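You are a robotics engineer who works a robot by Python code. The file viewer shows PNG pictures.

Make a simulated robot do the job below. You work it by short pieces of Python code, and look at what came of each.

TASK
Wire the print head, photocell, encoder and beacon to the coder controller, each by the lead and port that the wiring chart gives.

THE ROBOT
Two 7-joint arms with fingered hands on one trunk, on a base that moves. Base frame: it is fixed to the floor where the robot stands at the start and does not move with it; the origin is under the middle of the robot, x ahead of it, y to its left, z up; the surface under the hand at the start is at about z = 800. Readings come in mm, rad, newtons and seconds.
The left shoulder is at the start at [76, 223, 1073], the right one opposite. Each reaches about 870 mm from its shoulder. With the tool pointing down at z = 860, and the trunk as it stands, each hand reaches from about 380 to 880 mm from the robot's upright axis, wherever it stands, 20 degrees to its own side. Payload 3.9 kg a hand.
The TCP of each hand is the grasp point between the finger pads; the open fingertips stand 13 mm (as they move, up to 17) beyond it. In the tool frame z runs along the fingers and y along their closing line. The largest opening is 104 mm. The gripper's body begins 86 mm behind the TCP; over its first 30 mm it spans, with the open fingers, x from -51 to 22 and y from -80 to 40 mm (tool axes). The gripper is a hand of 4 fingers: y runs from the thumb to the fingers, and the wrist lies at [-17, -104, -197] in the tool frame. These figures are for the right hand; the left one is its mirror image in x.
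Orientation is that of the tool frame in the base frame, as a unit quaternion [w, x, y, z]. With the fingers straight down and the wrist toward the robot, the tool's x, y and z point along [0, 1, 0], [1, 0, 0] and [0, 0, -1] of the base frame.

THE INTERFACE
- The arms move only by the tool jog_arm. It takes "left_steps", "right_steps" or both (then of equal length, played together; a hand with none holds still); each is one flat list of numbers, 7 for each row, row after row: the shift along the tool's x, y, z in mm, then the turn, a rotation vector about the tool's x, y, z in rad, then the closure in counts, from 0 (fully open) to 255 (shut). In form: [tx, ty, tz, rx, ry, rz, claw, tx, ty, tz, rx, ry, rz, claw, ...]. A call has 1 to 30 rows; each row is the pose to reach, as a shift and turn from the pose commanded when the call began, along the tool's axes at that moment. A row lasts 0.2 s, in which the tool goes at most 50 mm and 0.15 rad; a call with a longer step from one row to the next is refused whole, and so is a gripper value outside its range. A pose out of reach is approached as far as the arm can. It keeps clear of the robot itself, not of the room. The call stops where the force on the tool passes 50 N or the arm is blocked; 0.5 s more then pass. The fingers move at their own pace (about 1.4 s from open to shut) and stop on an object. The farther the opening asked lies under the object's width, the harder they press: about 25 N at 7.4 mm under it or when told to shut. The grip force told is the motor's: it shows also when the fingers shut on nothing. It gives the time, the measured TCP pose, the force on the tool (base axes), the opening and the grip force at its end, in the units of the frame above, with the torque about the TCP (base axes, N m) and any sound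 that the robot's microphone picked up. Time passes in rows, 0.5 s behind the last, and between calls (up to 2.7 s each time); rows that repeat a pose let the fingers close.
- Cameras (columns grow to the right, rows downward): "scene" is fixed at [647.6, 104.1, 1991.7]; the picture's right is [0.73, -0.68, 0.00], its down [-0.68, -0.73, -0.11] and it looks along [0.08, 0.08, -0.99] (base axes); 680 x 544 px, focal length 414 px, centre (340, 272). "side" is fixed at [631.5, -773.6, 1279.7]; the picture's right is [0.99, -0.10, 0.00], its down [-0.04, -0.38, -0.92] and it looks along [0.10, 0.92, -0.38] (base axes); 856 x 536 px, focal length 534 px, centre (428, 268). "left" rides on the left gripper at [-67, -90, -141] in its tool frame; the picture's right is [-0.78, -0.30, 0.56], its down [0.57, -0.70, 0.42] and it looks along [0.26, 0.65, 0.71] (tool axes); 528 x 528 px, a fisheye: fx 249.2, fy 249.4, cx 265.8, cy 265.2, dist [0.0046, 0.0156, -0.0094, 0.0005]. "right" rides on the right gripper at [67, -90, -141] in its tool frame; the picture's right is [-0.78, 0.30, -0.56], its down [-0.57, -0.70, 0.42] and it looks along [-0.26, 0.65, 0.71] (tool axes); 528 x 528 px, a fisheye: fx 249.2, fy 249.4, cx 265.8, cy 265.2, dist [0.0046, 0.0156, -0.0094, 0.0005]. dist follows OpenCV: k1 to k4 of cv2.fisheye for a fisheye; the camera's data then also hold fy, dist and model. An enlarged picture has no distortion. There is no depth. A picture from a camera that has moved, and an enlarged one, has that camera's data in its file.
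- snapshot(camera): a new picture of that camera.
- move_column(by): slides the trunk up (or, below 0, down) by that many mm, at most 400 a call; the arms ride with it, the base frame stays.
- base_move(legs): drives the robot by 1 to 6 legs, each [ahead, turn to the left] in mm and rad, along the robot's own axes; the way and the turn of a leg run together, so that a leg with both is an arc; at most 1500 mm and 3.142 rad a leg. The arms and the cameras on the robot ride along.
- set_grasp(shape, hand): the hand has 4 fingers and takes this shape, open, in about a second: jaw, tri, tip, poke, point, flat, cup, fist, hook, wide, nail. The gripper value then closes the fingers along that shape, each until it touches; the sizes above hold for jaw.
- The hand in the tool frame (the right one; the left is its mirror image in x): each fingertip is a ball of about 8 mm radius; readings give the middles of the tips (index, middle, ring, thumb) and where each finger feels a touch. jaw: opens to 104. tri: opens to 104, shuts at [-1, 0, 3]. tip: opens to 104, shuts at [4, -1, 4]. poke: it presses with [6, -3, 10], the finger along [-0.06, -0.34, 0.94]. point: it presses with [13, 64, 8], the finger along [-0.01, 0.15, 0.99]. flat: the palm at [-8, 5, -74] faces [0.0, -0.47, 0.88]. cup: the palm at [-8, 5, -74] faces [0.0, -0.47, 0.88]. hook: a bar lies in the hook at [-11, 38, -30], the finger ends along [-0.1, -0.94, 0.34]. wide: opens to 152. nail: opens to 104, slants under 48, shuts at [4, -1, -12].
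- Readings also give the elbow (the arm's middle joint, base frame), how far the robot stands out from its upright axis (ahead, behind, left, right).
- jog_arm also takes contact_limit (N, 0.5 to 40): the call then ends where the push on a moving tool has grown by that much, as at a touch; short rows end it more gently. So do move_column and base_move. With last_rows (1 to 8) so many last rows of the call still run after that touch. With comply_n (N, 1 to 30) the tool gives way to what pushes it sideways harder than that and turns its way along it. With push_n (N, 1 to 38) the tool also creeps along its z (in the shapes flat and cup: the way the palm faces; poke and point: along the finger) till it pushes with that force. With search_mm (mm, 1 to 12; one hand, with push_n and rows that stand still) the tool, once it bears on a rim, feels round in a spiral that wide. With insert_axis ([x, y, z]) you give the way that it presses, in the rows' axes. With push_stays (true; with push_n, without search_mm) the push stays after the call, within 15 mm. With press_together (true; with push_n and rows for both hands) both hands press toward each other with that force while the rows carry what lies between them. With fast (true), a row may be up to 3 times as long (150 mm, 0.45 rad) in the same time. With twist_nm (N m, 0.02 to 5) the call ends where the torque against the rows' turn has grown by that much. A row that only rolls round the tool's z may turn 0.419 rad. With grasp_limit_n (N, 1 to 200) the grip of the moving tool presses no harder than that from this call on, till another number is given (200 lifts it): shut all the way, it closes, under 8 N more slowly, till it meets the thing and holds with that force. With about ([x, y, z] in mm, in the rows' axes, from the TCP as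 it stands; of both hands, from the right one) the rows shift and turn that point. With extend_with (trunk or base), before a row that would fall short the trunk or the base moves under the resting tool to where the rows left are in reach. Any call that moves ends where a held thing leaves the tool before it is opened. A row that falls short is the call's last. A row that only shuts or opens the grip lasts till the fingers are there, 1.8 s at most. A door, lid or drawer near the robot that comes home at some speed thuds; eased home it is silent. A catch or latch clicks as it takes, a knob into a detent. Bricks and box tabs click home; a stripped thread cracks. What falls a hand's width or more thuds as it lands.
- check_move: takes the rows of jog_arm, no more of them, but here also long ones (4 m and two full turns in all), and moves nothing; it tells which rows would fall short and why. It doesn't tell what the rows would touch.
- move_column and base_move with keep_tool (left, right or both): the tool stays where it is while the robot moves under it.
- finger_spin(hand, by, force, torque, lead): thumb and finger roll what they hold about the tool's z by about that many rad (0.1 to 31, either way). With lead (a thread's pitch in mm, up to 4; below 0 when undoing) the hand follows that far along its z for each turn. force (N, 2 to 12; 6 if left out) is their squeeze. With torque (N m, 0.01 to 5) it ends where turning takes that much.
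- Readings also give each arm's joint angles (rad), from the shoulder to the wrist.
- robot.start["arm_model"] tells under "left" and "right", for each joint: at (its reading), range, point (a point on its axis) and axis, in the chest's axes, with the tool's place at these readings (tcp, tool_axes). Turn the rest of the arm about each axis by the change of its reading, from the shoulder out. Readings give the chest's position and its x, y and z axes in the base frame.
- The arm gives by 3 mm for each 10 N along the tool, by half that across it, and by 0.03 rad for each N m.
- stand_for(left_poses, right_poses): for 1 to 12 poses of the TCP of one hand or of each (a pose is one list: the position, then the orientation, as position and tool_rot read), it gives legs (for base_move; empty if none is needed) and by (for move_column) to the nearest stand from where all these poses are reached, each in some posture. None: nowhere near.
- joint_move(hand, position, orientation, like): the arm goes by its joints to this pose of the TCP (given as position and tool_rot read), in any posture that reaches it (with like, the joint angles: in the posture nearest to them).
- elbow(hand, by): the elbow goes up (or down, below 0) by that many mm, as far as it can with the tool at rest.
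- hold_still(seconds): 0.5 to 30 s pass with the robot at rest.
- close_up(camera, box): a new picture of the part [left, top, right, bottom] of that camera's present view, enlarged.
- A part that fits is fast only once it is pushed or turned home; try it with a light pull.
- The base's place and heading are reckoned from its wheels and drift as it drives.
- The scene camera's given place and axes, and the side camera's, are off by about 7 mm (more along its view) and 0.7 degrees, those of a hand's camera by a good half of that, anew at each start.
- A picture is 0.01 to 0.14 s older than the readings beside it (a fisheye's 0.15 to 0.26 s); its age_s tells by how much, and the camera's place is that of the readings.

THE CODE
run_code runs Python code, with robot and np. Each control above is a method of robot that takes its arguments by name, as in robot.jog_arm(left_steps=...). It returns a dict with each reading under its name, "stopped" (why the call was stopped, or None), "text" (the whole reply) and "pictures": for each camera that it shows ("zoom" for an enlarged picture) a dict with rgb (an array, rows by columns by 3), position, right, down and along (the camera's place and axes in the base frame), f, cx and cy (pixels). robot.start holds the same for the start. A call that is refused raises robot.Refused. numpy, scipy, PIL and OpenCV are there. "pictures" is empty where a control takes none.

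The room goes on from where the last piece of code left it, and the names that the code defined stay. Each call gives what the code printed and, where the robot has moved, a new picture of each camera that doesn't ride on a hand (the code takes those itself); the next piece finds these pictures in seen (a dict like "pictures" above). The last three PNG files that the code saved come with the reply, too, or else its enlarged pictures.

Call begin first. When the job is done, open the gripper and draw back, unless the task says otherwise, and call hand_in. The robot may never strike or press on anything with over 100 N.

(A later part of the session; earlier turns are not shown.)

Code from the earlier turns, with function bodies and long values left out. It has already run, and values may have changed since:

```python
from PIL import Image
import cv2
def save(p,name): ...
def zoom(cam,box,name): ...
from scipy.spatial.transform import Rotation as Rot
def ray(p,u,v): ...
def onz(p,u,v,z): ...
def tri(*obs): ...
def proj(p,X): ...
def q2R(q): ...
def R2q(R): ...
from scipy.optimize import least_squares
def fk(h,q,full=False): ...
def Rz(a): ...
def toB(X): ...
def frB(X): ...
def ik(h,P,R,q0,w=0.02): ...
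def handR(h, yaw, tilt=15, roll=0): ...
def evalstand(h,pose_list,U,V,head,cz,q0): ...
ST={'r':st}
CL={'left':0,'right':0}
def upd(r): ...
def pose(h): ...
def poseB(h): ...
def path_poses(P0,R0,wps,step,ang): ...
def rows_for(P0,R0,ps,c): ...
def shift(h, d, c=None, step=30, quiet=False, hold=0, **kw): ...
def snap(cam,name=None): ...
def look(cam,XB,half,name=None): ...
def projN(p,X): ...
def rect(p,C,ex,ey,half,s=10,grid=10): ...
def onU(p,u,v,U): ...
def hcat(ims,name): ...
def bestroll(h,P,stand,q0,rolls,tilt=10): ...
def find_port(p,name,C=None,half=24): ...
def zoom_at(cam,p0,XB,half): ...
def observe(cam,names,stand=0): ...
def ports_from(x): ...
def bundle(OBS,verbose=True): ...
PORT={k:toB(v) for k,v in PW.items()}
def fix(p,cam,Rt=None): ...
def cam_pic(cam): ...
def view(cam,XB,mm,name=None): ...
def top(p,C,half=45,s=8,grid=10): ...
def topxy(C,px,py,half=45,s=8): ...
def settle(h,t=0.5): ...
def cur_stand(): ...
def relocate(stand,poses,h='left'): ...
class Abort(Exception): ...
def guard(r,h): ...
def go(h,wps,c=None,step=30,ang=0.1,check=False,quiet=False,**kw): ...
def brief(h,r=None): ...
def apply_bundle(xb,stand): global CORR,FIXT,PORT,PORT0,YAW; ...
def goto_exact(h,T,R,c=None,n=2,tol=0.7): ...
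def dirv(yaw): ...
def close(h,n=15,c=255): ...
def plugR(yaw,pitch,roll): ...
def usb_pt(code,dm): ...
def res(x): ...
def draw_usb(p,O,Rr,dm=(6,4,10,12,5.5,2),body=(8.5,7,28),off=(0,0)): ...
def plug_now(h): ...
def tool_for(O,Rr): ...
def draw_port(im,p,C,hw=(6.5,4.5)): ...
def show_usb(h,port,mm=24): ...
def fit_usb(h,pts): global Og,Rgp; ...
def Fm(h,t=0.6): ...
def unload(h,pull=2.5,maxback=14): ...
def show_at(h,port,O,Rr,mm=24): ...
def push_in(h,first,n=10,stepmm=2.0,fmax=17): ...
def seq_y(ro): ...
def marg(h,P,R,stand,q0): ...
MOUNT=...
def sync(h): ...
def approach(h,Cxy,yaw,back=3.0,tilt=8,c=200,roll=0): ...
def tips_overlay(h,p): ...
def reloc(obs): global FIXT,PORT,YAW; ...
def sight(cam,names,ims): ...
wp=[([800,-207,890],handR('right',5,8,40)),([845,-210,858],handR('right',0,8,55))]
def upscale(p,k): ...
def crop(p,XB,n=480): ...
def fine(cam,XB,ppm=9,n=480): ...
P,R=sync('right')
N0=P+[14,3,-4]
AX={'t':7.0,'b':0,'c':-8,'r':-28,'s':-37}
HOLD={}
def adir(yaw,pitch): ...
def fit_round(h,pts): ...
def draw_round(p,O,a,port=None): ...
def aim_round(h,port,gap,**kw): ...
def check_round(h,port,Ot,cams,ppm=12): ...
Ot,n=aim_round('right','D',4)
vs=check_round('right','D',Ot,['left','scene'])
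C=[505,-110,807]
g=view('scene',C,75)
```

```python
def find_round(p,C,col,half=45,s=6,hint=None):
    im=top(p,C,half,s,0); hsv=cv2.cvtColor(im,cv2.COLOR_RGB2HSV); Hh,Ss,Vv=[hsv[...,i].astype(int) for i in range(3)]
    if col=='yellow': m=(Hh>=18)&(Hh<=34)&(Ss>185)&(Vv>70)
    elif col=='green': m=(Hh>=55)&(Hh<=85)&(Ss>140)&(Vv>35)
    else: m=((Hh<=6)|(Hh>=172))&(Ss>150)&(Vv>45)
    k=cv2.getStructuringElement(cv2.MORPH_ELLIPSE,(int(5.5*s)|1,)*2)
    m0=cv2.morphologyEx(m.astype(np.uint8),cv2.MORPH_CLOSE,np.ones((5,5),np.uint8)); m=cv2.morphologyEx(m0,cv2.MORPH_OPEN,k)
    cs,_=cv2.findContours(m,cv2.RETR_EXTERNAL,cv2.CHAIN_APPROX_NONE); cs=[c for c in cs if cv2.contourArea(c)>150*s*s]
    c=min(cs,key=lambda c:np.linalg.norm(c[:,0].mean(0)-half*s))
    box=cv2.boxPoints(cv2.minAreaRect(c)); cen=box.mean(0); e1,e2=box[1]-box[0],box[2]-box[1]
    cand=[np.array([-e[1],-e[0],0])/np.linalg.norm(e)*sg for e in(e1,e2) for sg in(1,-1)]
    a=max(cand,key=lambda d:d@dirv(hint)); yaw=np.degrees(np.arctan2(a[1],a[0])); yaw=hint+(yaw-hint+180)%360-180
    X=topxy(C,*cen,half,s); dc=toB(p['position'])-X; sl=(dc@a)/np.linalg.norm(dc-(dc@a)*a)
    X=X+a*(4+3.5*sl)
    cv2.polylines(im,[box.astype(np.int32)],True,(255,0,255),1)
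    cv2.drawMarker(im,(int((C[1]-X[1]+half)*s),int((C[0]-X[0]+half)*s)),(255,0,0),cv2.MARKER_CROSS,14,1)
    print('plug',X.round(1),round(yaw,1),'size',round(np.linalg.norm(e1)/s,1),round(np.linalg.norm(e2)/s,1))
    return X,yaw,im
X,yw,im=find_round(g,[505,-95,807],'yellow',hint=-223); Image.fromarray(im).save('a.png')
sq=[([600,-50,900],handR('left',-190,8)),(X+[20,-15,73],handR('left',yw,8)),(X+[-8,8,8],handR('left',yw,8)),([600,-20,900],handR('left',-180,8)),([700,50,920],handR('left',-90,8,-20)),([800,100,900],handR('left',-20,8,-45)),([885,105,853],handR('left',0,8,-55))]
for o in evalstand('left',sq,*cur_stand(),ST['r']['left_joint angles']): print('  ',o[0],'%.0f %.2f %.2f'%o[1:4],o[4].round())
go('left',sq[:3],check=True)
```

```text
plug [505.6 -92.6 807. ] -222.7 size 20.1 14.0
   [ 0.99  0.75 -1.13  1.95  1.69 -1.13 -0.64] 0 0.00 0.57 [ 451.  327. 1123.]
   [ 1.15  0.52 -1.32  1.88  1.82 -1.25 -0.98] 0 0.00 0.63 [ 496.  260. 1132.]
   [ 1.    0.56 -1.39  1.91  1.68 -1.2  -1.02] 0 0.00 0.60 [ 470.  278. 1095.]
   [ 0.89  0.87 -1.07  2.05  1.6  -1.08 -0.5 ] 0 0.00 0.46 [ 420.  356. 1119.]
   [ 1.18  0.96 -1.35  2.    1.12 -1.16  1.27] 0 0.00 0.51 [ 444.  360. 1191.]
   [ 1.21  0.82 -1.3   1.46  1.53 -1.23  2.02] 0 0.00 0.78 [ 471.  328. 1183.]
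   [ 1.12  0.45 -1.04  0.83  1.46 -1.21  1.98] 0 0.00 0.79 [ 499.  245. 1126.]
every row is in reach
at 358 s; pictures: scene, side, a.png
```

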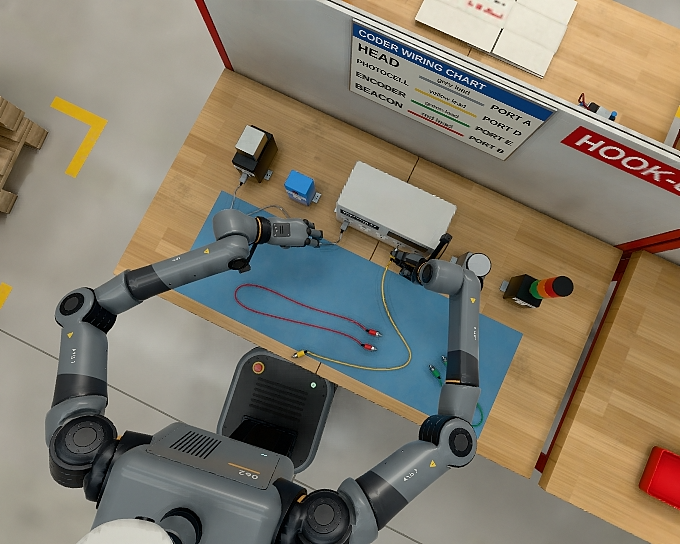

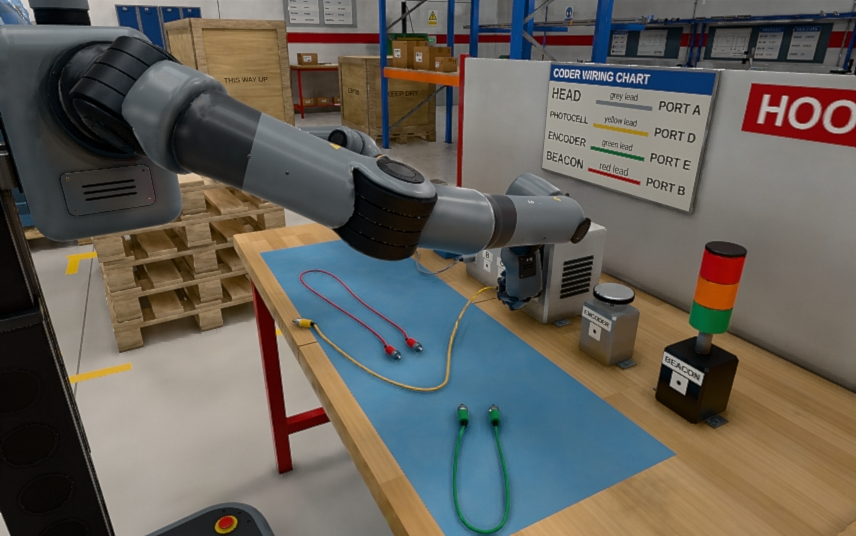

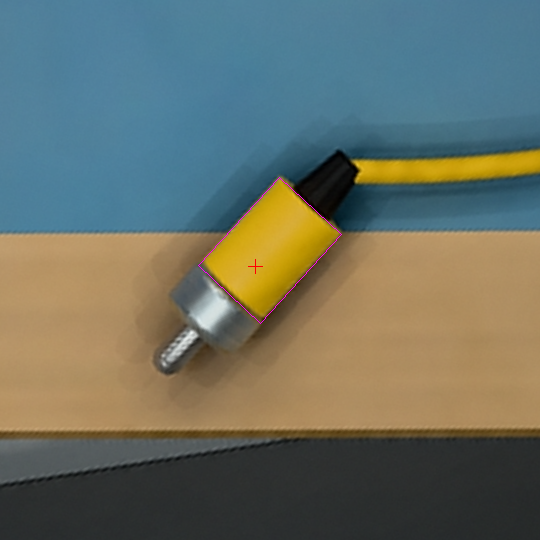

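```python
def now(): return ST['r']['time_s']
t0=now()
X0,yw0,im0=find_round(view('scene',X,70),X,'yellow',hint=-223)
vel=dirv(yw0)*1.1
go('left',[([620,-50,900],handR('left',-200,8)),(X0+vel*4-dirv(yw0)*25+[0,0,68],handR('left',yw0,8))],c=190,step=40,ang=0.13)
t1=now(); X1,yw1,im1=X0+vel*(t1-t0),yw0,im0
try:
    Xm,ym,im1=find_round(view('left',X1,55),X1,'yellow',hint=yw0)
    if np.linalg.norm(Xm-X1)<12 and abs(ym-yw0)<20:
        v_=(Xm-X0)@dirv(ym)/(t1-t0); vel=dirv(ym)*np.clip(v_,0,1.5); X1,yw1=Xm,ym; print('speed',v_)
except Exception as e: print('no detection',e)
Rp=handR('left',yw1,8); Xg=X1+vel*3.8-dirv(yw1)*2.0
sync('left'); go('left',[([Xg[0],Xg[1],832],Rp)],step=15,quiet=True)
sync('left'); r=go('left',[([Xg[0],Xg[1],815.4],Rp)],step=4,contact_limit=3)
print('t',now()-t1)
close('left',15); print('t',now()-t1)
P,R=sync('left'); va=view('left',P,35)
if ST['r']['left_finger_gap']>5:
    shift('left',[0,0,20],step=5); shift('left',[60,0,40],step=12)
P,R=sync('left'); vb=view('left',P,35)
hcat([im0,im1],'a.png'); hcat([va['rgb'],vb['rgb']],'b.png')
```

```text
plug [505.7 -92.6 807. ] -222.9 size 20.1 14.0
left B [ 521.  -106.2  874.8] F [ 0.7 -0.2 -0.5] gap 24.6 grip 0.1 q [ 1.    0.49 -1.22  1.9   1.7  -1.36 -0.95] elb [ 477.  259. 1093.]
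plug [501.3 -85.4 807. ] -221.6 size 20.2 17.8
speed 2.669766894687093
left B [496.5 -84.1 817.4] F [-0.3  0.3  0.5] gap 24.6 grip 0.1 q [ 0.9   0.54 -1.3   1.92  1.6  -1.28 -0.99] elb [ 454.  278. 1071.]
t 2.7999999999999545
left B [496.7 -84.4 817.9] F [ 0.7 -0.3  1.6] gap 5.2 grip 4.9 q [ 0.9   0.54 -1.3   1.92  1.6  -1.28 -0.99] elb [ 455.  280. 1074.]
    ['left_touch: [[-7.0, 3.8, 6.6], [10.6, 3.2, 6.8], -, [0.4, -8.3, 7.1]]']
[[-8.3, 8.6, 4.7], [11.4, 8.7, 4.8], [30.1, -7.0, -57.1], [-0.2, -12.3, 2.9]]
t 4.2999999999999545
left B [496.6 -83.  827.5] F [-0.7  0.4 -0.4] gap 0.0 grip 9.2 q [ 0.91  0.56 -1.29  1.95  1.61 -1.29 -0.98] elb [ 453.  282. 1074.]
    ['stopped in row 4 (left hand): the held thing left the tool; the commanded pose is now the measured one']
left B [519.7 -81.7 843. ] F [-0.   0.2  0.6] gap 0.0 grip 14.6 q [ 0.94  0.54 -1.25  1.89  1.66 -1.33 -1.  ] elb [ 464.  278. 1081.]
    ['stopped in row 4 (right hand): the held thing left the tool; the commanded pose is now the measured one']
at 368 s; pictures: scene, side, a.png, b.png
```

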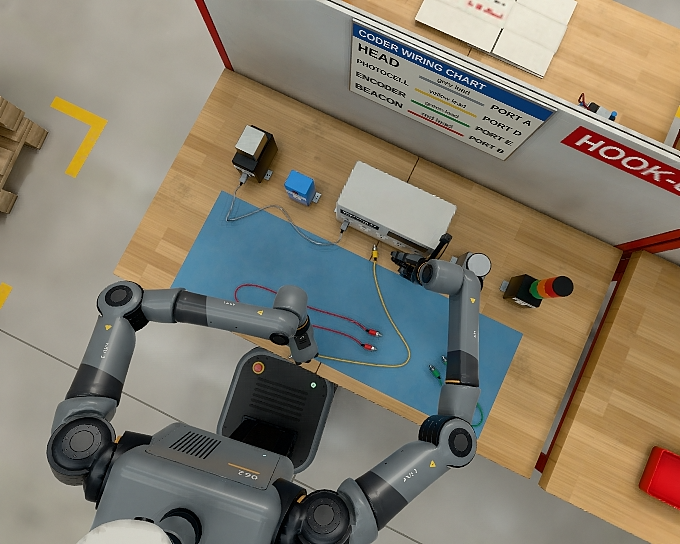

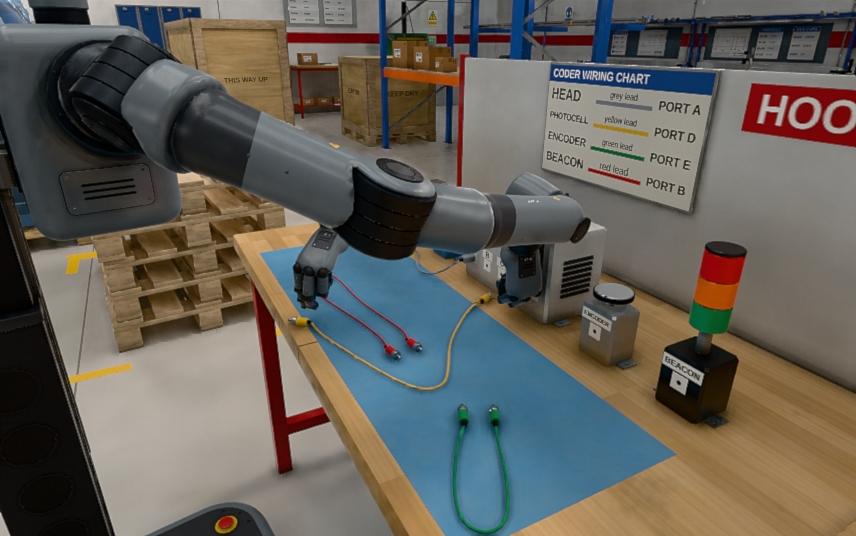

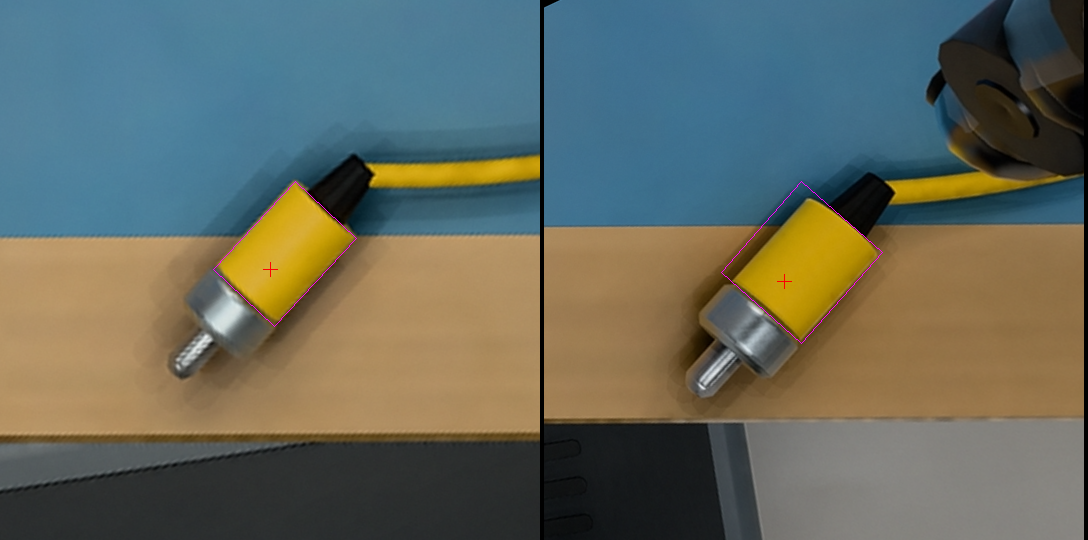

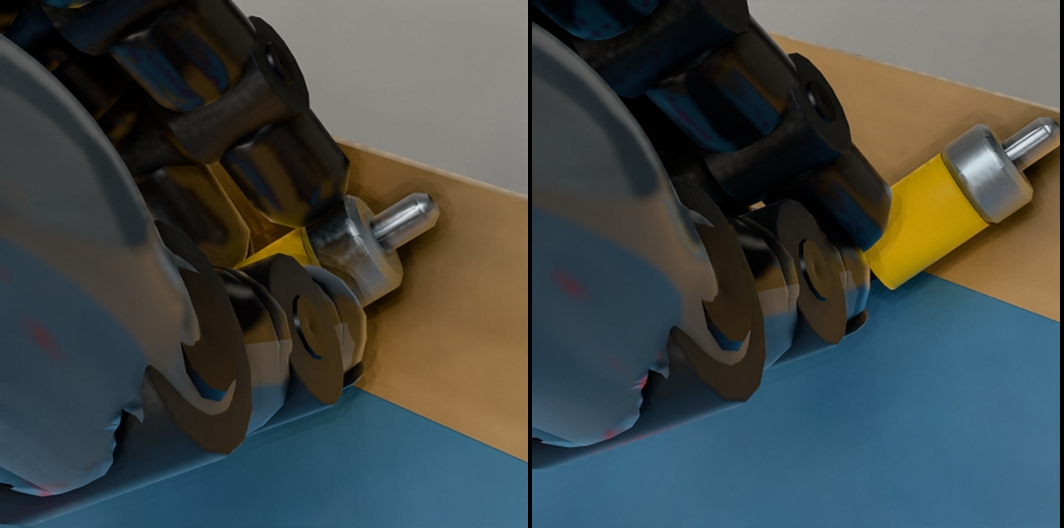

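```python
import inspect
def find_round(p,C,col,half=45,s=6,hint=None):
    im=top(p,C,half,s,0); hsv=cv2.cvtColor(im,cv2.COLOR_RGB2HSV); Hh,Ss,Vv=[hsv[...,i].astype(int) for i in range(3)]
    if col=='yellow': m=(Hh>=20)&(Hh<=34)&(Ss>185)&(Vv>105)
    elif col=='green': m=(Hh>=55)&(Hh<=85)&(Ss>140)&(Vv>45)
    else: m=((Hh<=6)|(Hh>=172))&(Ss>150)&(Vv>60)
    k=cv2.getStructuringElement(cv2.MORPH_ELLIPSE,(int(5.5*s)|1,)*2)
    m0=cv2.morphologyEx(m.astype(np.uint8),cv2.MORPH_CLOSE,np.ones((5,5),np.uint8)); m=cv2.morphologyEx(m0,cv2.MORPH_OPEN,k)
    cs,_=cv2.findContours(m,cv2.RETR_EXTERNAL,cv2.CHAIN_APPROX_NONE); cs=[c for c in cs if cv2.contourArea(c)>150*s*s]
    c=min(cs,key=lambda c:np.linalg.norm(c[:,0].mean(0)-half*s))
    box=cv2.boxPoints(cv2.minAreaRect(c)); cen=box.mean(0); e1,e2=box[1]-box[0],box[2]-box[1]
    cand=[np.array([-e[1],-e[0],0])/np.linalg.norm(e)*sg for e in(e1,e2) for sg in(1,-1)]
    a=max(cand,key=lambda d:d@dirv(hint)); yaw=np.degrees(np.arctan2(a[1],a[0])); yaw=hint+(yaw-hint+180)%360-180
    X=topxy(C,*cen,half,s); dc=toB(p['position'])-X; sl=(dc@a)/np.linalg.norm(dc-(dc@a)*a)
    X=X+a*(4+3.5*sl)
    cv2.polylines(im,[box.astype(np.int32)],True,(255,0,255),1)
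    cv2.drawMarker(im,(int((C[1]-X[1]+half)*s),int((C[0]-X[0]+half)*s)),(255,0,0),cv2.MARKER_CROSS,14,1)
    print('plug',X.round(1),round(yaw,1),'size',round(np.linalg.norm(e1)/s,1),round(np.linalg.norm(e2)/s,1),'t',now())
    return X,yaw,im
def pickR(h,yaw,tilt=6): return handR(h,yaw,tilt,2.5 if h=='left' else -2.5)
def grab(h,Xg,yaw,c=192,grip=7,push=4,tilt=6):
    Rp=pickR(h,yaw,tilt)
    sync(h); go(h,[([Xg[0],Xg[1],830],Rp)],step=15,quiet=True,c=c)
    sync(h); r=go(h,[([Xg[0],Xg[1],817],Rp)],step=4,contact_limit=3,quiet=True)
    if r['stopped']: return False
    ax=[float(x) for x in poseB(h)[1].T@np.array([0,0,-1.])]
    r=shift(h,[0,0,-2.5],step=1,hold=3,push_n=push); guard(r,h)
    CL[h]=255
    r=upd(robot.jog_arm(**{h+'_steps':[0,0,0,0,0,0,255]*4},grasp_limit_n=grip,push_n=push)); brief(h); print(r[h+'_fingertips'],now())
    return True
Xa=np.array([499,-85,807.])
go('left',[(Xa-dirv(-222)*25+[0,0,68],pickR('left',-222))],c=192,step=20)
X0,yw0,im0=find_round(view('left',Xa,55),Xa,'yellow',hint=-222); t0=now()
upd(robot.hold_still(seconds=1))
X1,yw1,im1=find_round(view('left',X0,55),X0,'yellow',hint=yw0); t1=now()
vel=(X1-X0)/(t1-t0); print('vel',vel)
if np.linalg.norm(vel)<0.25: vel=vel*0
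ok=grab('left',X1+vel*4.5-dirv(yw1)*2.5,yw1)
P,R=sync('left'); va=view('left',P,35)
if ok and ST['r']['left_finger_gap']>7:
    r=shift('left',[0,0,16],step=4)
    if not r['stopped']: shift('left',[70,0,30],step=14)
P,R=sync('left'); vb=view('left',P,35)
hcat([im0,im1],'a.png'); hcat([va['rgb'],vb['rgb']],'b.png')
v=view('side',P,30,'c.png')
```

```text
left B [ 515.  -103.7  875.6] F [-0.4 -1.   0.4] gap 23.1 grip 0.1 q [ 0.95  0.52 -1.19  1.94  1.7  -1.34 -0.98] elb [ 469.  271. 1089.]
plug [500.7 -83.3 807. ] -215.8 size 19.9 15.4 t 368.8
plug [501.5 -81.9 807. ] -215.9 size 19.8 15.3 t 369.8
vel [0.81 1.38 0.  ]
left B [505.6 -80.  813.1] F [-0.6  0.4  6.6] gap 25.2 grip 0.1 q [ 0.83  0.6  -1.26  1.95  1.58 -1.22 -0.99] elb [ 437.  296. 1063.]
    ['left_touch: [-, -, -, [2.0, -22.7, 11.3]]']
left B [504.7 -80.  813.6] F [-0.5  0.7  4.4] gap 11.3 grip 7.2 q [ 0.83  0.59 -1.26  1.94  1.58 -1.22 -1.  ] elb [ 437.  296. 1063.]
    ['left_touch: [[-7.8, 6.1, 4.7], [13.2, 8.5, 8.8], -, [-0.3, -6.9, 3.8]]']
[[-8.2, 11.4, 4.6], [11.0, 12.8, 4.0], [29.5, -7.4, -63.0], [-0.6, -14.2, 2.6]] 375.8
left B [504.7 -78.4 826.9] F [-0.5 -0.1 -0.1] gap 11.1 grip 7.0 q [ 0.84  0.61 -1.24  1.98  1.59 -1.23 -0.97] elb [ 439.  302. 1069.]
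    ['left_touch: [[-8.5, 6.3, 4.8], [10.7, 6.1, 5.1], -, [-1.3, -6.9, 4.0]]']
left B [576.6 -80.2 857.2] F [-0.9  0.2  0.7] gap 11.6 grip 7.3 q [ 0.94  0.53 -1.14  1.76  1.72 -1.35 -1.07] elb [ 469.  274. 1086.]
    ['left_touch: [[-8.2, 5.7, 6.3], [11.3, 7.6, 5.6], -, [0.3, -7.6, 3.7]]']
at 379 s; pictures: scene, side, a.png, b.png, c.png
```

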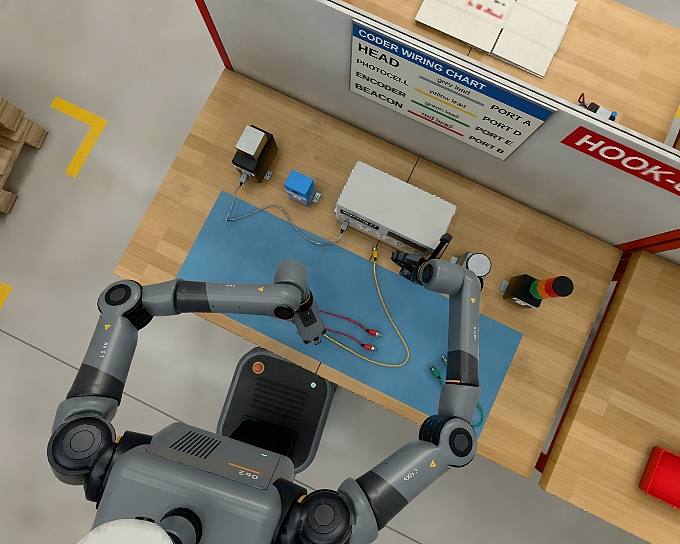

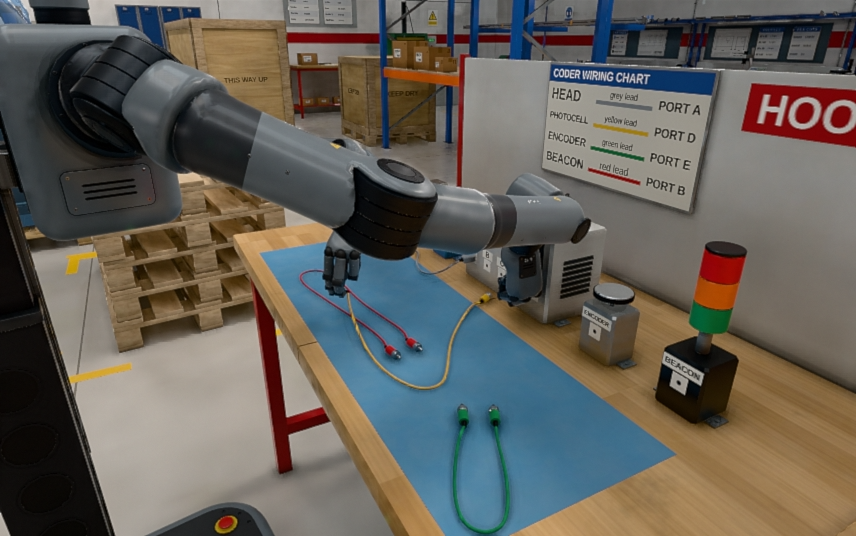

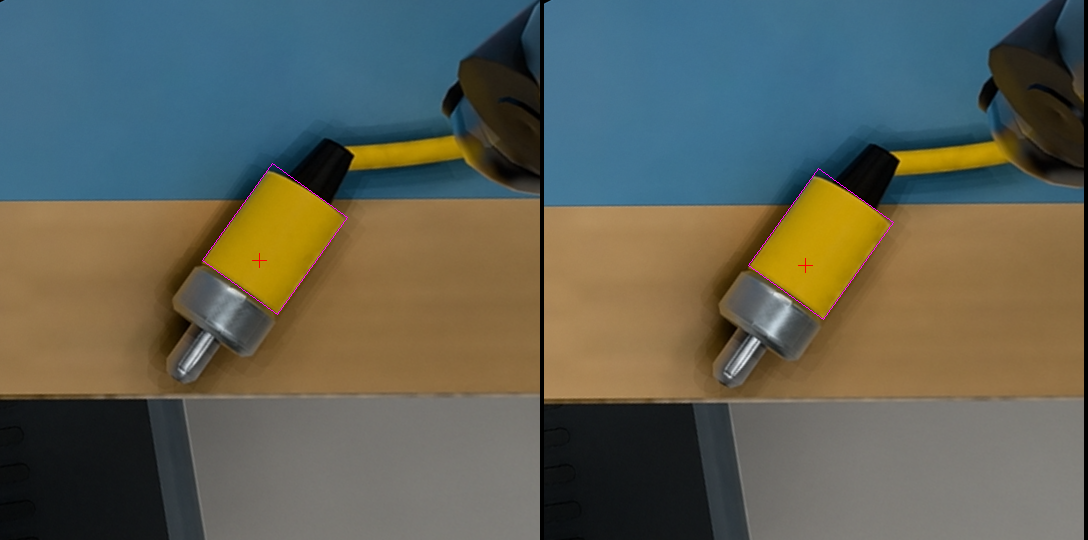

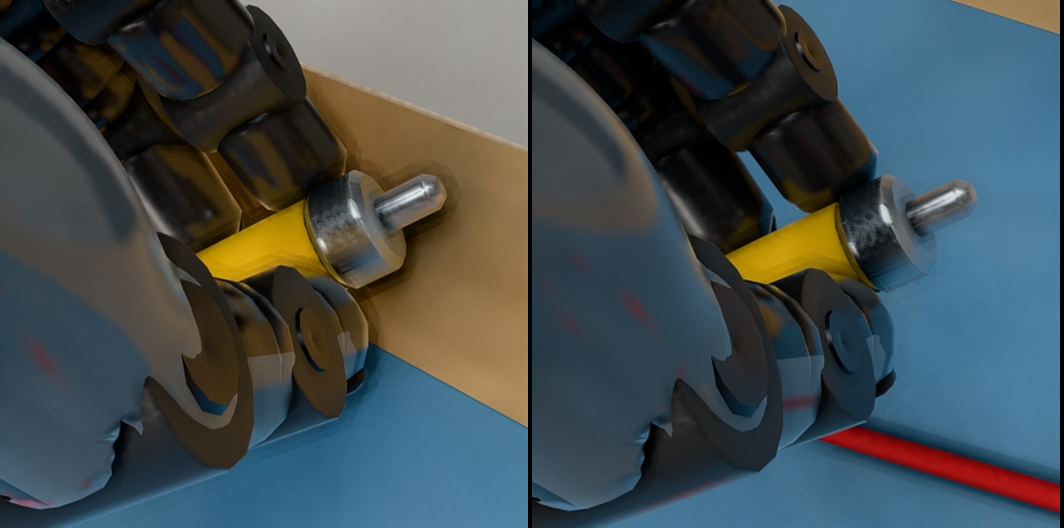

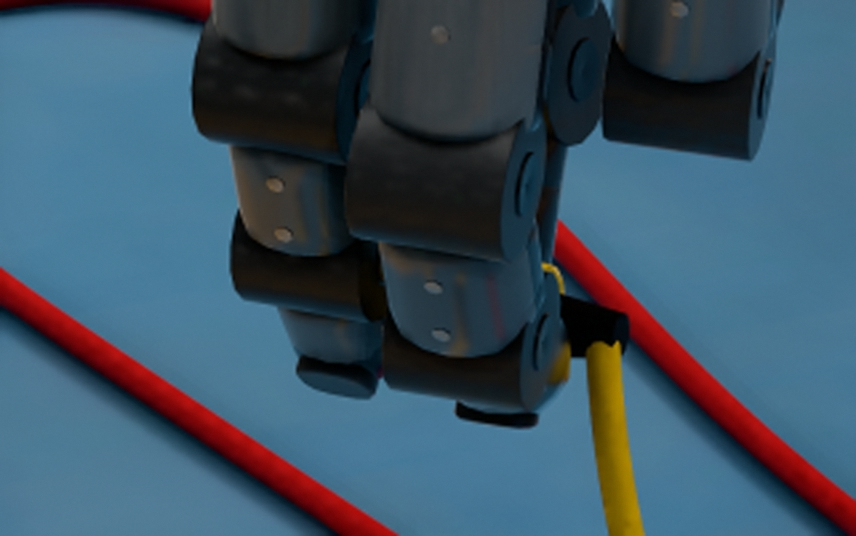

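```python
go('right',[([800,-260,950],handR('right',0,8,50)),([700,-480,1100],handR('right',10,8,30))],c=192,step=45,ang=0.14)
wp=[([590,-100,1050],handR('left',-200,6)),([730,-80,1050],handR('left',-130,6,-10)),([760,40,980],handR('left',-60,6,-35)),([810,100,890],handR('left',-5,6,-55)),([850,108,860],handR('left',0,6,-58))]
if go('left',wp,check=True): go('left',wp,step=28,ang=0.12)
P,R=sync('left'); N0=P+[14,-3,-4]
vs=[fine(c,N0) for c in('left','side','scene')]
for p,n in zip(vs,'abc'): save(p,n+'.png')
```

```text
right B [ 697.5 -481.9 1098.3] F [-1.   0.4  0.4] gap 24.5 grip 0.1 q [ 0.49  2.22 -0.74  1.72 -1.09  1.23 -1.66] elb [ 323. -526. 1383.]
left hand would fall short: row 15, 16, 17, 18 (row 15: joint 7 at its end (1 is at the shoulder); short by 7.0 mm and 1.466 rad; another posture of the arm reaches the last pose; with extend_with the robot looks for a place from which the rows are in reach)
at 382 s; pictures: scene, side, a.png, b.png, c.png
```

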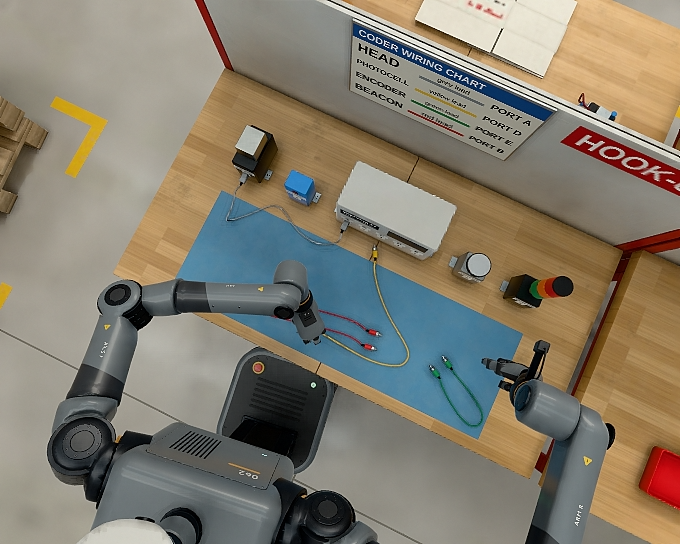

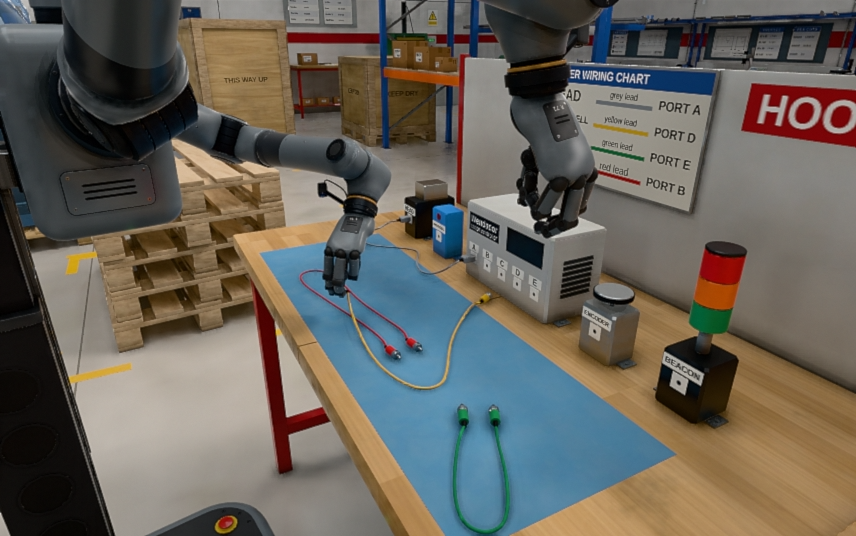

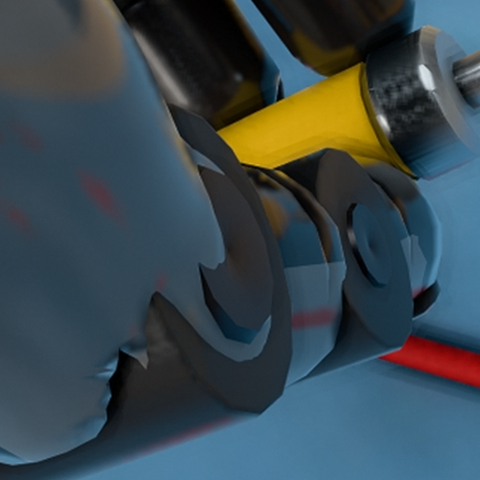

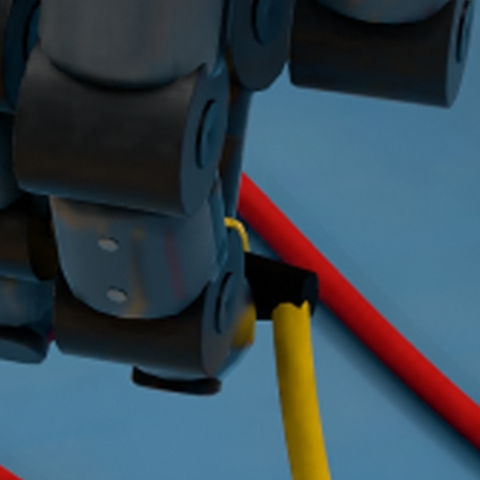

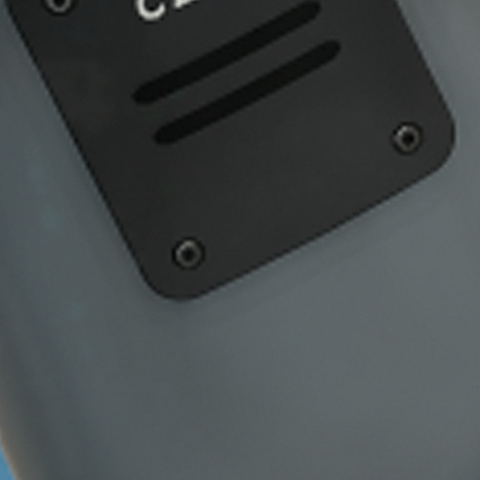

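```python
go('left',wp[:2],step=28,ang=0.12)
end=([850,108,860],handR('left',0,6,-58))
cands=[wp[2:],[([740,60,980],handR('left',-80,6,-50)),([800,105,900],handR('left',-25,6,-62)),end],[([720,110,930],handR('left',-100,6,-40)),([790,110,890],handR('left',-40,6,-60)),end]]
for w_ in cands:
    if go('left',w_,check=True):
        go('left',w_,step=28,ang=0.12); break
P,R=sync('left'); N0=P+[14,-3,-4]
vs=[fine(c,N0) for c in('left','side','scene')]
for p,n in zip(vs,'abc'): save(p,n+'.png')
```

```text
left B [ 726.7  -78.8 1049.6] F [-0.4 -0.9  0.6] gap 12.1 grip 6.9 q [ 1.32  0.65 -1.08  1.82  1.3  -1.26  0.61] elb [ 504.  282. 1200.]
    ['left_touch: [[-8.5, 5.4, 4.7], [11.4, 6.9, 4.7], -, [-1.4, -8.4, 4.1]]']
every row is in reach
left B [850.5 107.2 861.3] F [-0.1  0.3 -0.4] gap 11.7 grip 7.1 q [ 1.    0.59 -0.97  1.1   1.45 -1.24  2.04] elb [ 472.  286. 1110.]
    ['left_touch: [[-8.1, 4.6, 5.1], [11.2, 6.9, 5.3], -, [0.1, -7.4, 5.0]]']
at 393 s; pictures: scene, side, a.png, b.png, c.png
```

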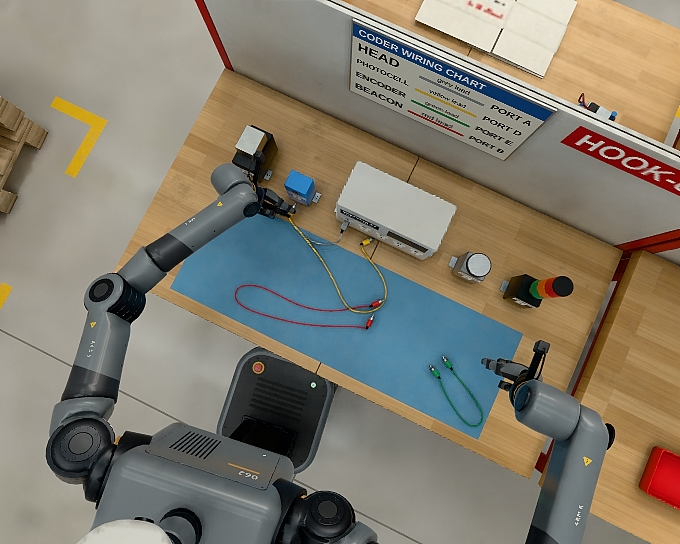

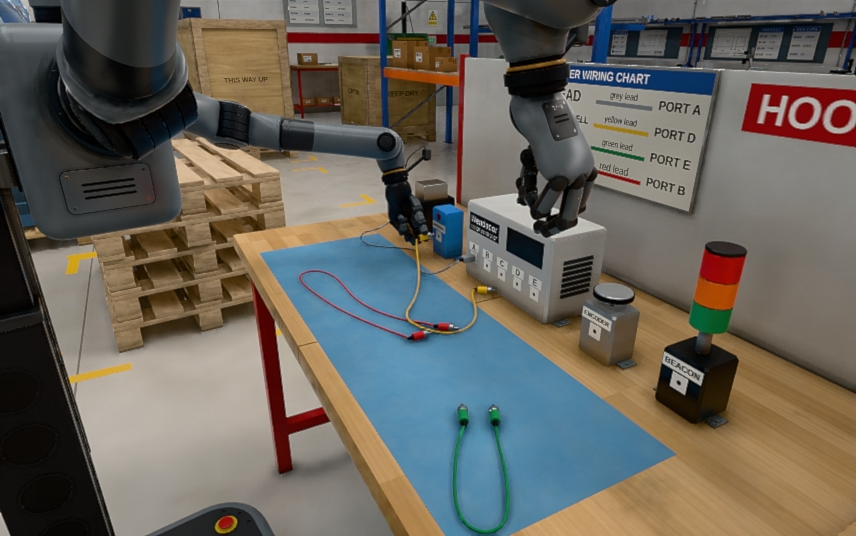

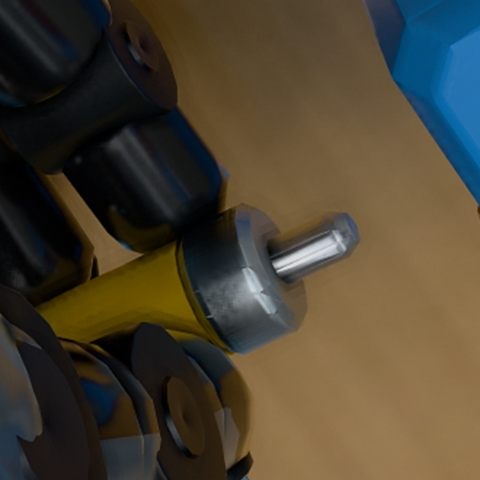

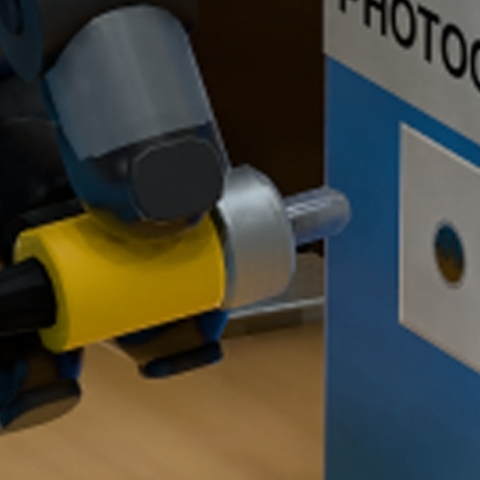

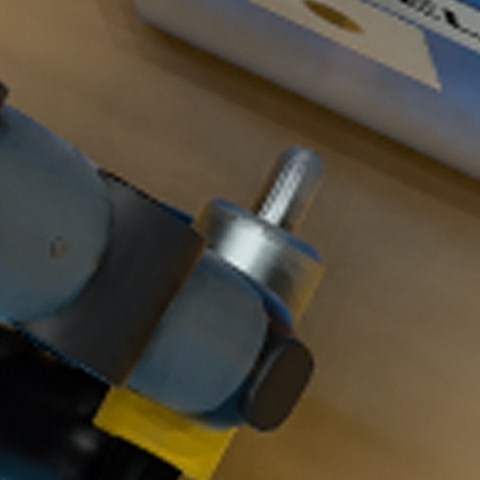

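```python
x=fit_round('left',[(vs[0],dict(t=(337,235),b=(276,264),x=(231,282))),(vs[1],dict(t=(327,211),r=(37,293))),(vs[2],dict(t=(300,170),b=(271,224),r=(153,449)))])
Ot,n=aim_round('left','photo',3)
vs=check_round('left','photo',Ot,['side','scene'])
```

```text
fit [867.65  99.29 858.95  -2.55   7.34   0.38   0.4   -0.27   0.13   0.06  -0.22] 5.8
in tool (array([-15.72,  -1.44,   7.51]), array([-0.99, -0.13,  0.07]))
camera at end [945. 193. 999.]
left hand would fall short: row 2 (row 2: the arm is stretched; short by 14.0 mm and 0.0 rad; the last pose is in reach with the trunk moved by -100.0 mm; with extend_with the robot looks for a place from which the rows are in reach)
Traceback (most recent call last):
  File "code71", line 3, in <module>
    Ot,n=aim_round('left','photo',3)
         ~~~~~~~~~^^^^^^^^^^^^^^^^^^
  File "code64", line 35, in aim_round
    assert go(h,[(Tt,Rt),(Tt+n*(22+gap),Rt)],check=True)
           ~~^^^^^^^^^^^^^^^^^^^^^^^^^^^^^^^^^^^^^^^^^^^
AssertionError
at 396 s; pictures: scene, side
```

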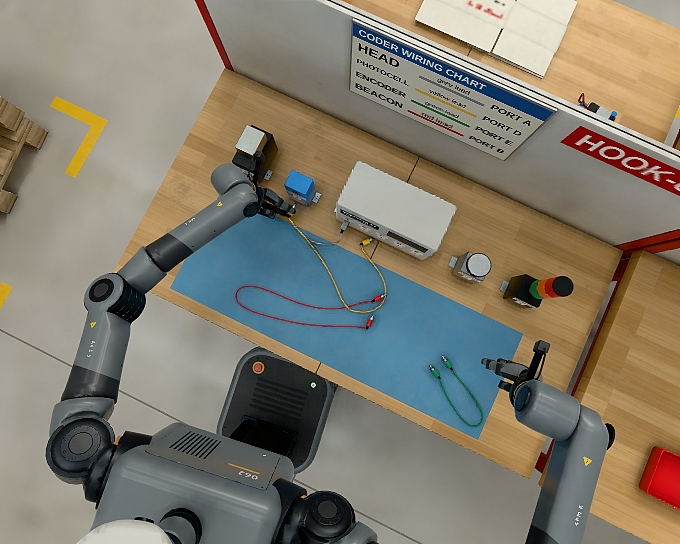

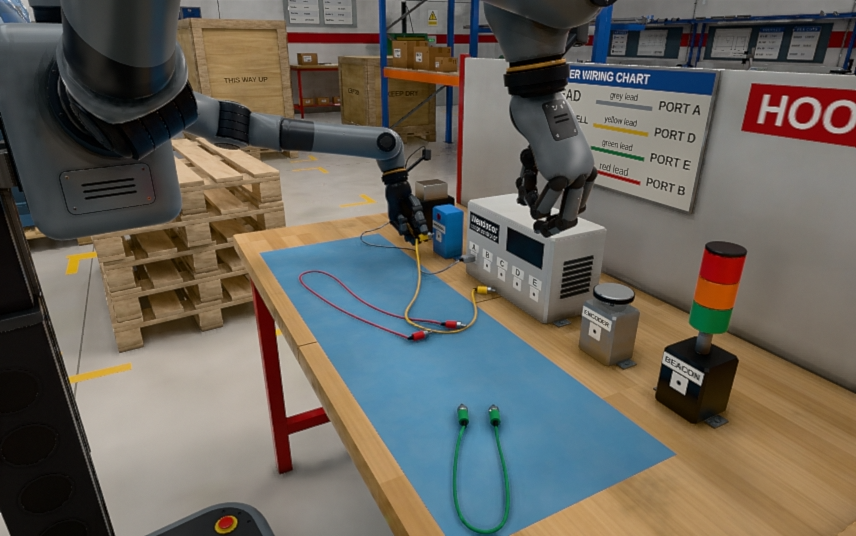

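```python
r=upd(robot.move_column(by=-100,keep_tool='left')); guard(r,'left'); guard(r,'right')
sync('left')
Ot,n=aim_round('left','photo',3)
vs=check_round('left','photo',Ot,['side','scene'])
```

```text
camera at end [945. 193. 999.]
every row is in reach
left B [862.4 111.4 853. ] F [-0.3  0.1 -0.3] gap 12.5 grip 7.3 q [ 1.19  0.6  -0.95  1.02  1.58 -1.47  2.13] elb [ 498.  279. 1065.]
    ['left_touch: [[-8.2, 4.5, 3.9], [11.4, 7.9, 4.5], -, [0.5, -8.1, 3.5]]']
at 400 s; pictures: scene, side, a.png, b.png
```

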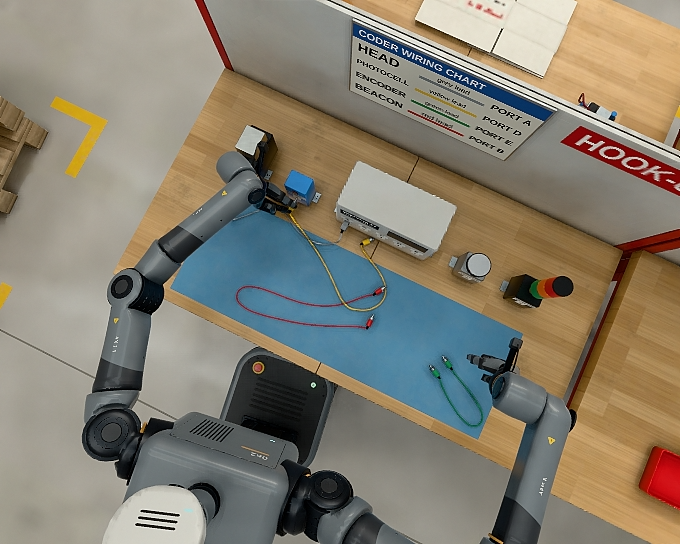

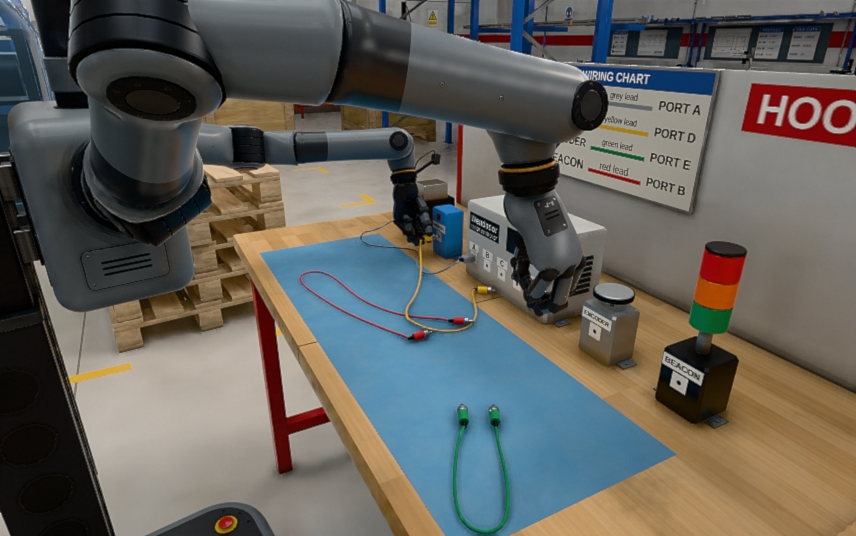

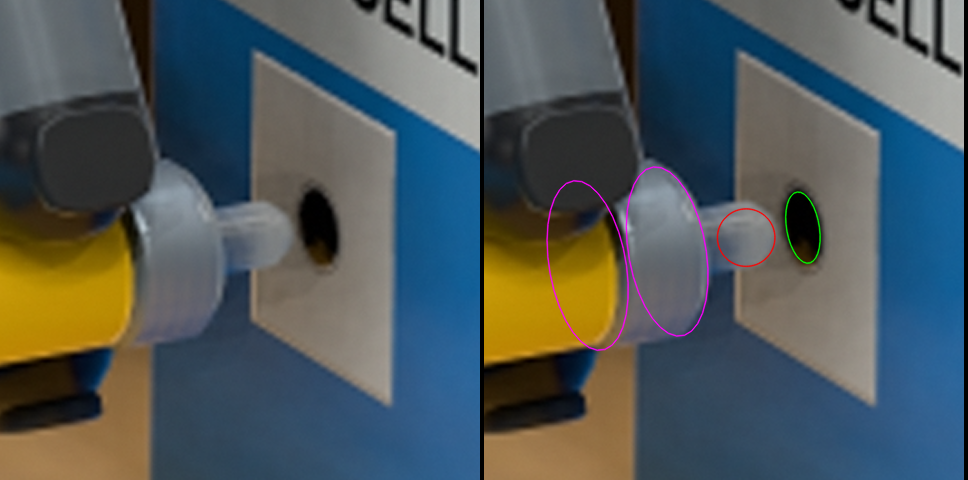

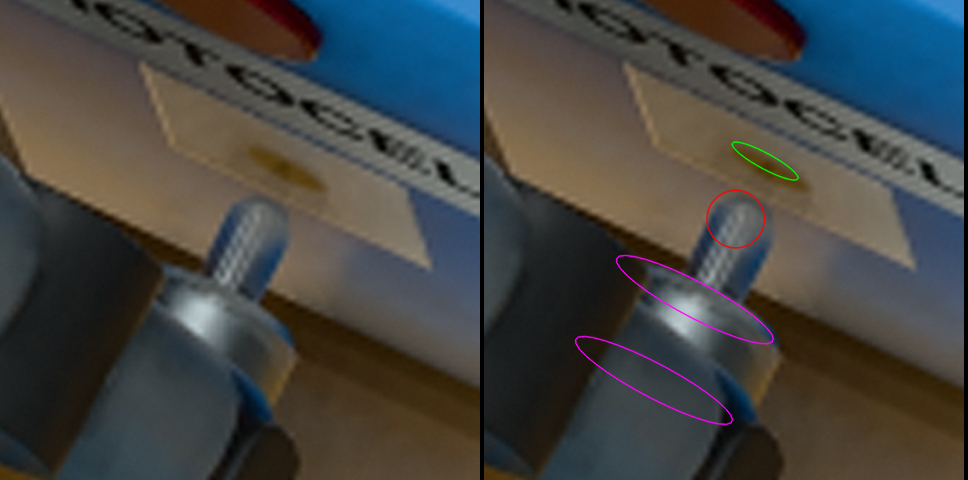

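```python
def insert_round(h,first=6.5,grip=18):
    r=shift(h,[first,0,0],step=1,contact_limit=5); guard(r,h)
    if r['stopped']: return False
    upd(robot.jog_arm(**{h+'_steps':[0,0,0,0,0,0,255]*2},grasp_limit_n=grip)); brief(h)
    for i in range(9):
        r=shift(h,[2,0,0],step=0.7,quiet=True,contact_limit=10); guard(r,h); F=toB(r[h+'_contact_force'])
        heard=[l for l in r['text'].split('\n') if 'heard' in l]
        print(i,toB(r[h+'_position']).round(1),F.round(1),r[h+'_grip_force'],r[h+'_finger_gap'],heard)
        if any('snap' in l or 'click' in l for l in heard):
            for k in range(2):
                r=shift(h,[1.5,0,0],step=0.5,contact_limit=8)
                if toB(r[h+'_contact_force'])[0]<-16: break
            return True
        if r['stopped'] or F[0]<-18: return False
    return False
ok=insert_round('left'); print(ok)
hcat([fine(c,PORT['photo']-[12,0,0],8)['rgb'] for c in('side','scene')],'a.png')
```

```text
left B [868.8 113.  852.6] F [-3.5  0.2  0.1] gap 12.5 grip 7.0 q [ 1.21  0.57 -0.95  0.96  1.58 -1.48  2.1 ] elb [ 502.  271. 1068.]
    ['left_touch: [[-7.5, 5.3, 3.5], [12.5, 6.5, 3.8], -, [-0.6, -8.2, 4.8]]']
left B [868.8 113.2 853.1] F [-2.9  1.2  1.1] gap 8.4 grip 17.7 q [ 1.21  0.57 -0.95  0.96  1.58 -1.47  2.1 ] elb [ 502.  269. 1069.]
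    ['left_touch: [[-7.0, 5.4, 4.4], [11.6, 6.9, 3.4], -, [0.0, -7.7, 4.4]]']
0 [870.3 111.5 852.5] [-5.4  0.8  2. ] 18.3 8.1 []
1 [872.8 112.9 852.4] [-8.   1.   2.1] 17.5 8.2 []
2 [872.1 112.9 853.5] [-9.9  2.1  1.5] 18.0 8.3 []
3 [874.3 113.8 852.2] [-11.6   1.1   2.2] 18.5 8.3 []
4 [876.9 113.3 851.7] [-9.4  0.5  2.6] 18.2 8.3 ['heard: snap']
left B [877.2 113.1 851.8] F [-12.6   0.3   1.9] gap 7.8 grip 18.4 q [ 1.25  0.51 -0.95  0.83  1.58 -1.48  2.05] elb [ 510.  250. 1074.]
    ['left_touch: [[-6.8, 5.5, 4.6], [11.8, 6.3, 4.9], -, [-0.3, -8.2, 5.7]]']
left B [877.8 111.9 854. ] F [-16.    1.7   1. ] gap 7.8 grip 17.6 q [ 1.25  0.5  -0.95  0.81  1.58 -1.49  2.04] elb [ 513.  250. 1072.]
    ['left_touch: [[-6.9, 4.6, 4.0], [12.0, 7.5, 4.4], -, [-0.5, -8.5, 5.5]]']
True
at 410 s; pictures: scene, side, a.png
```

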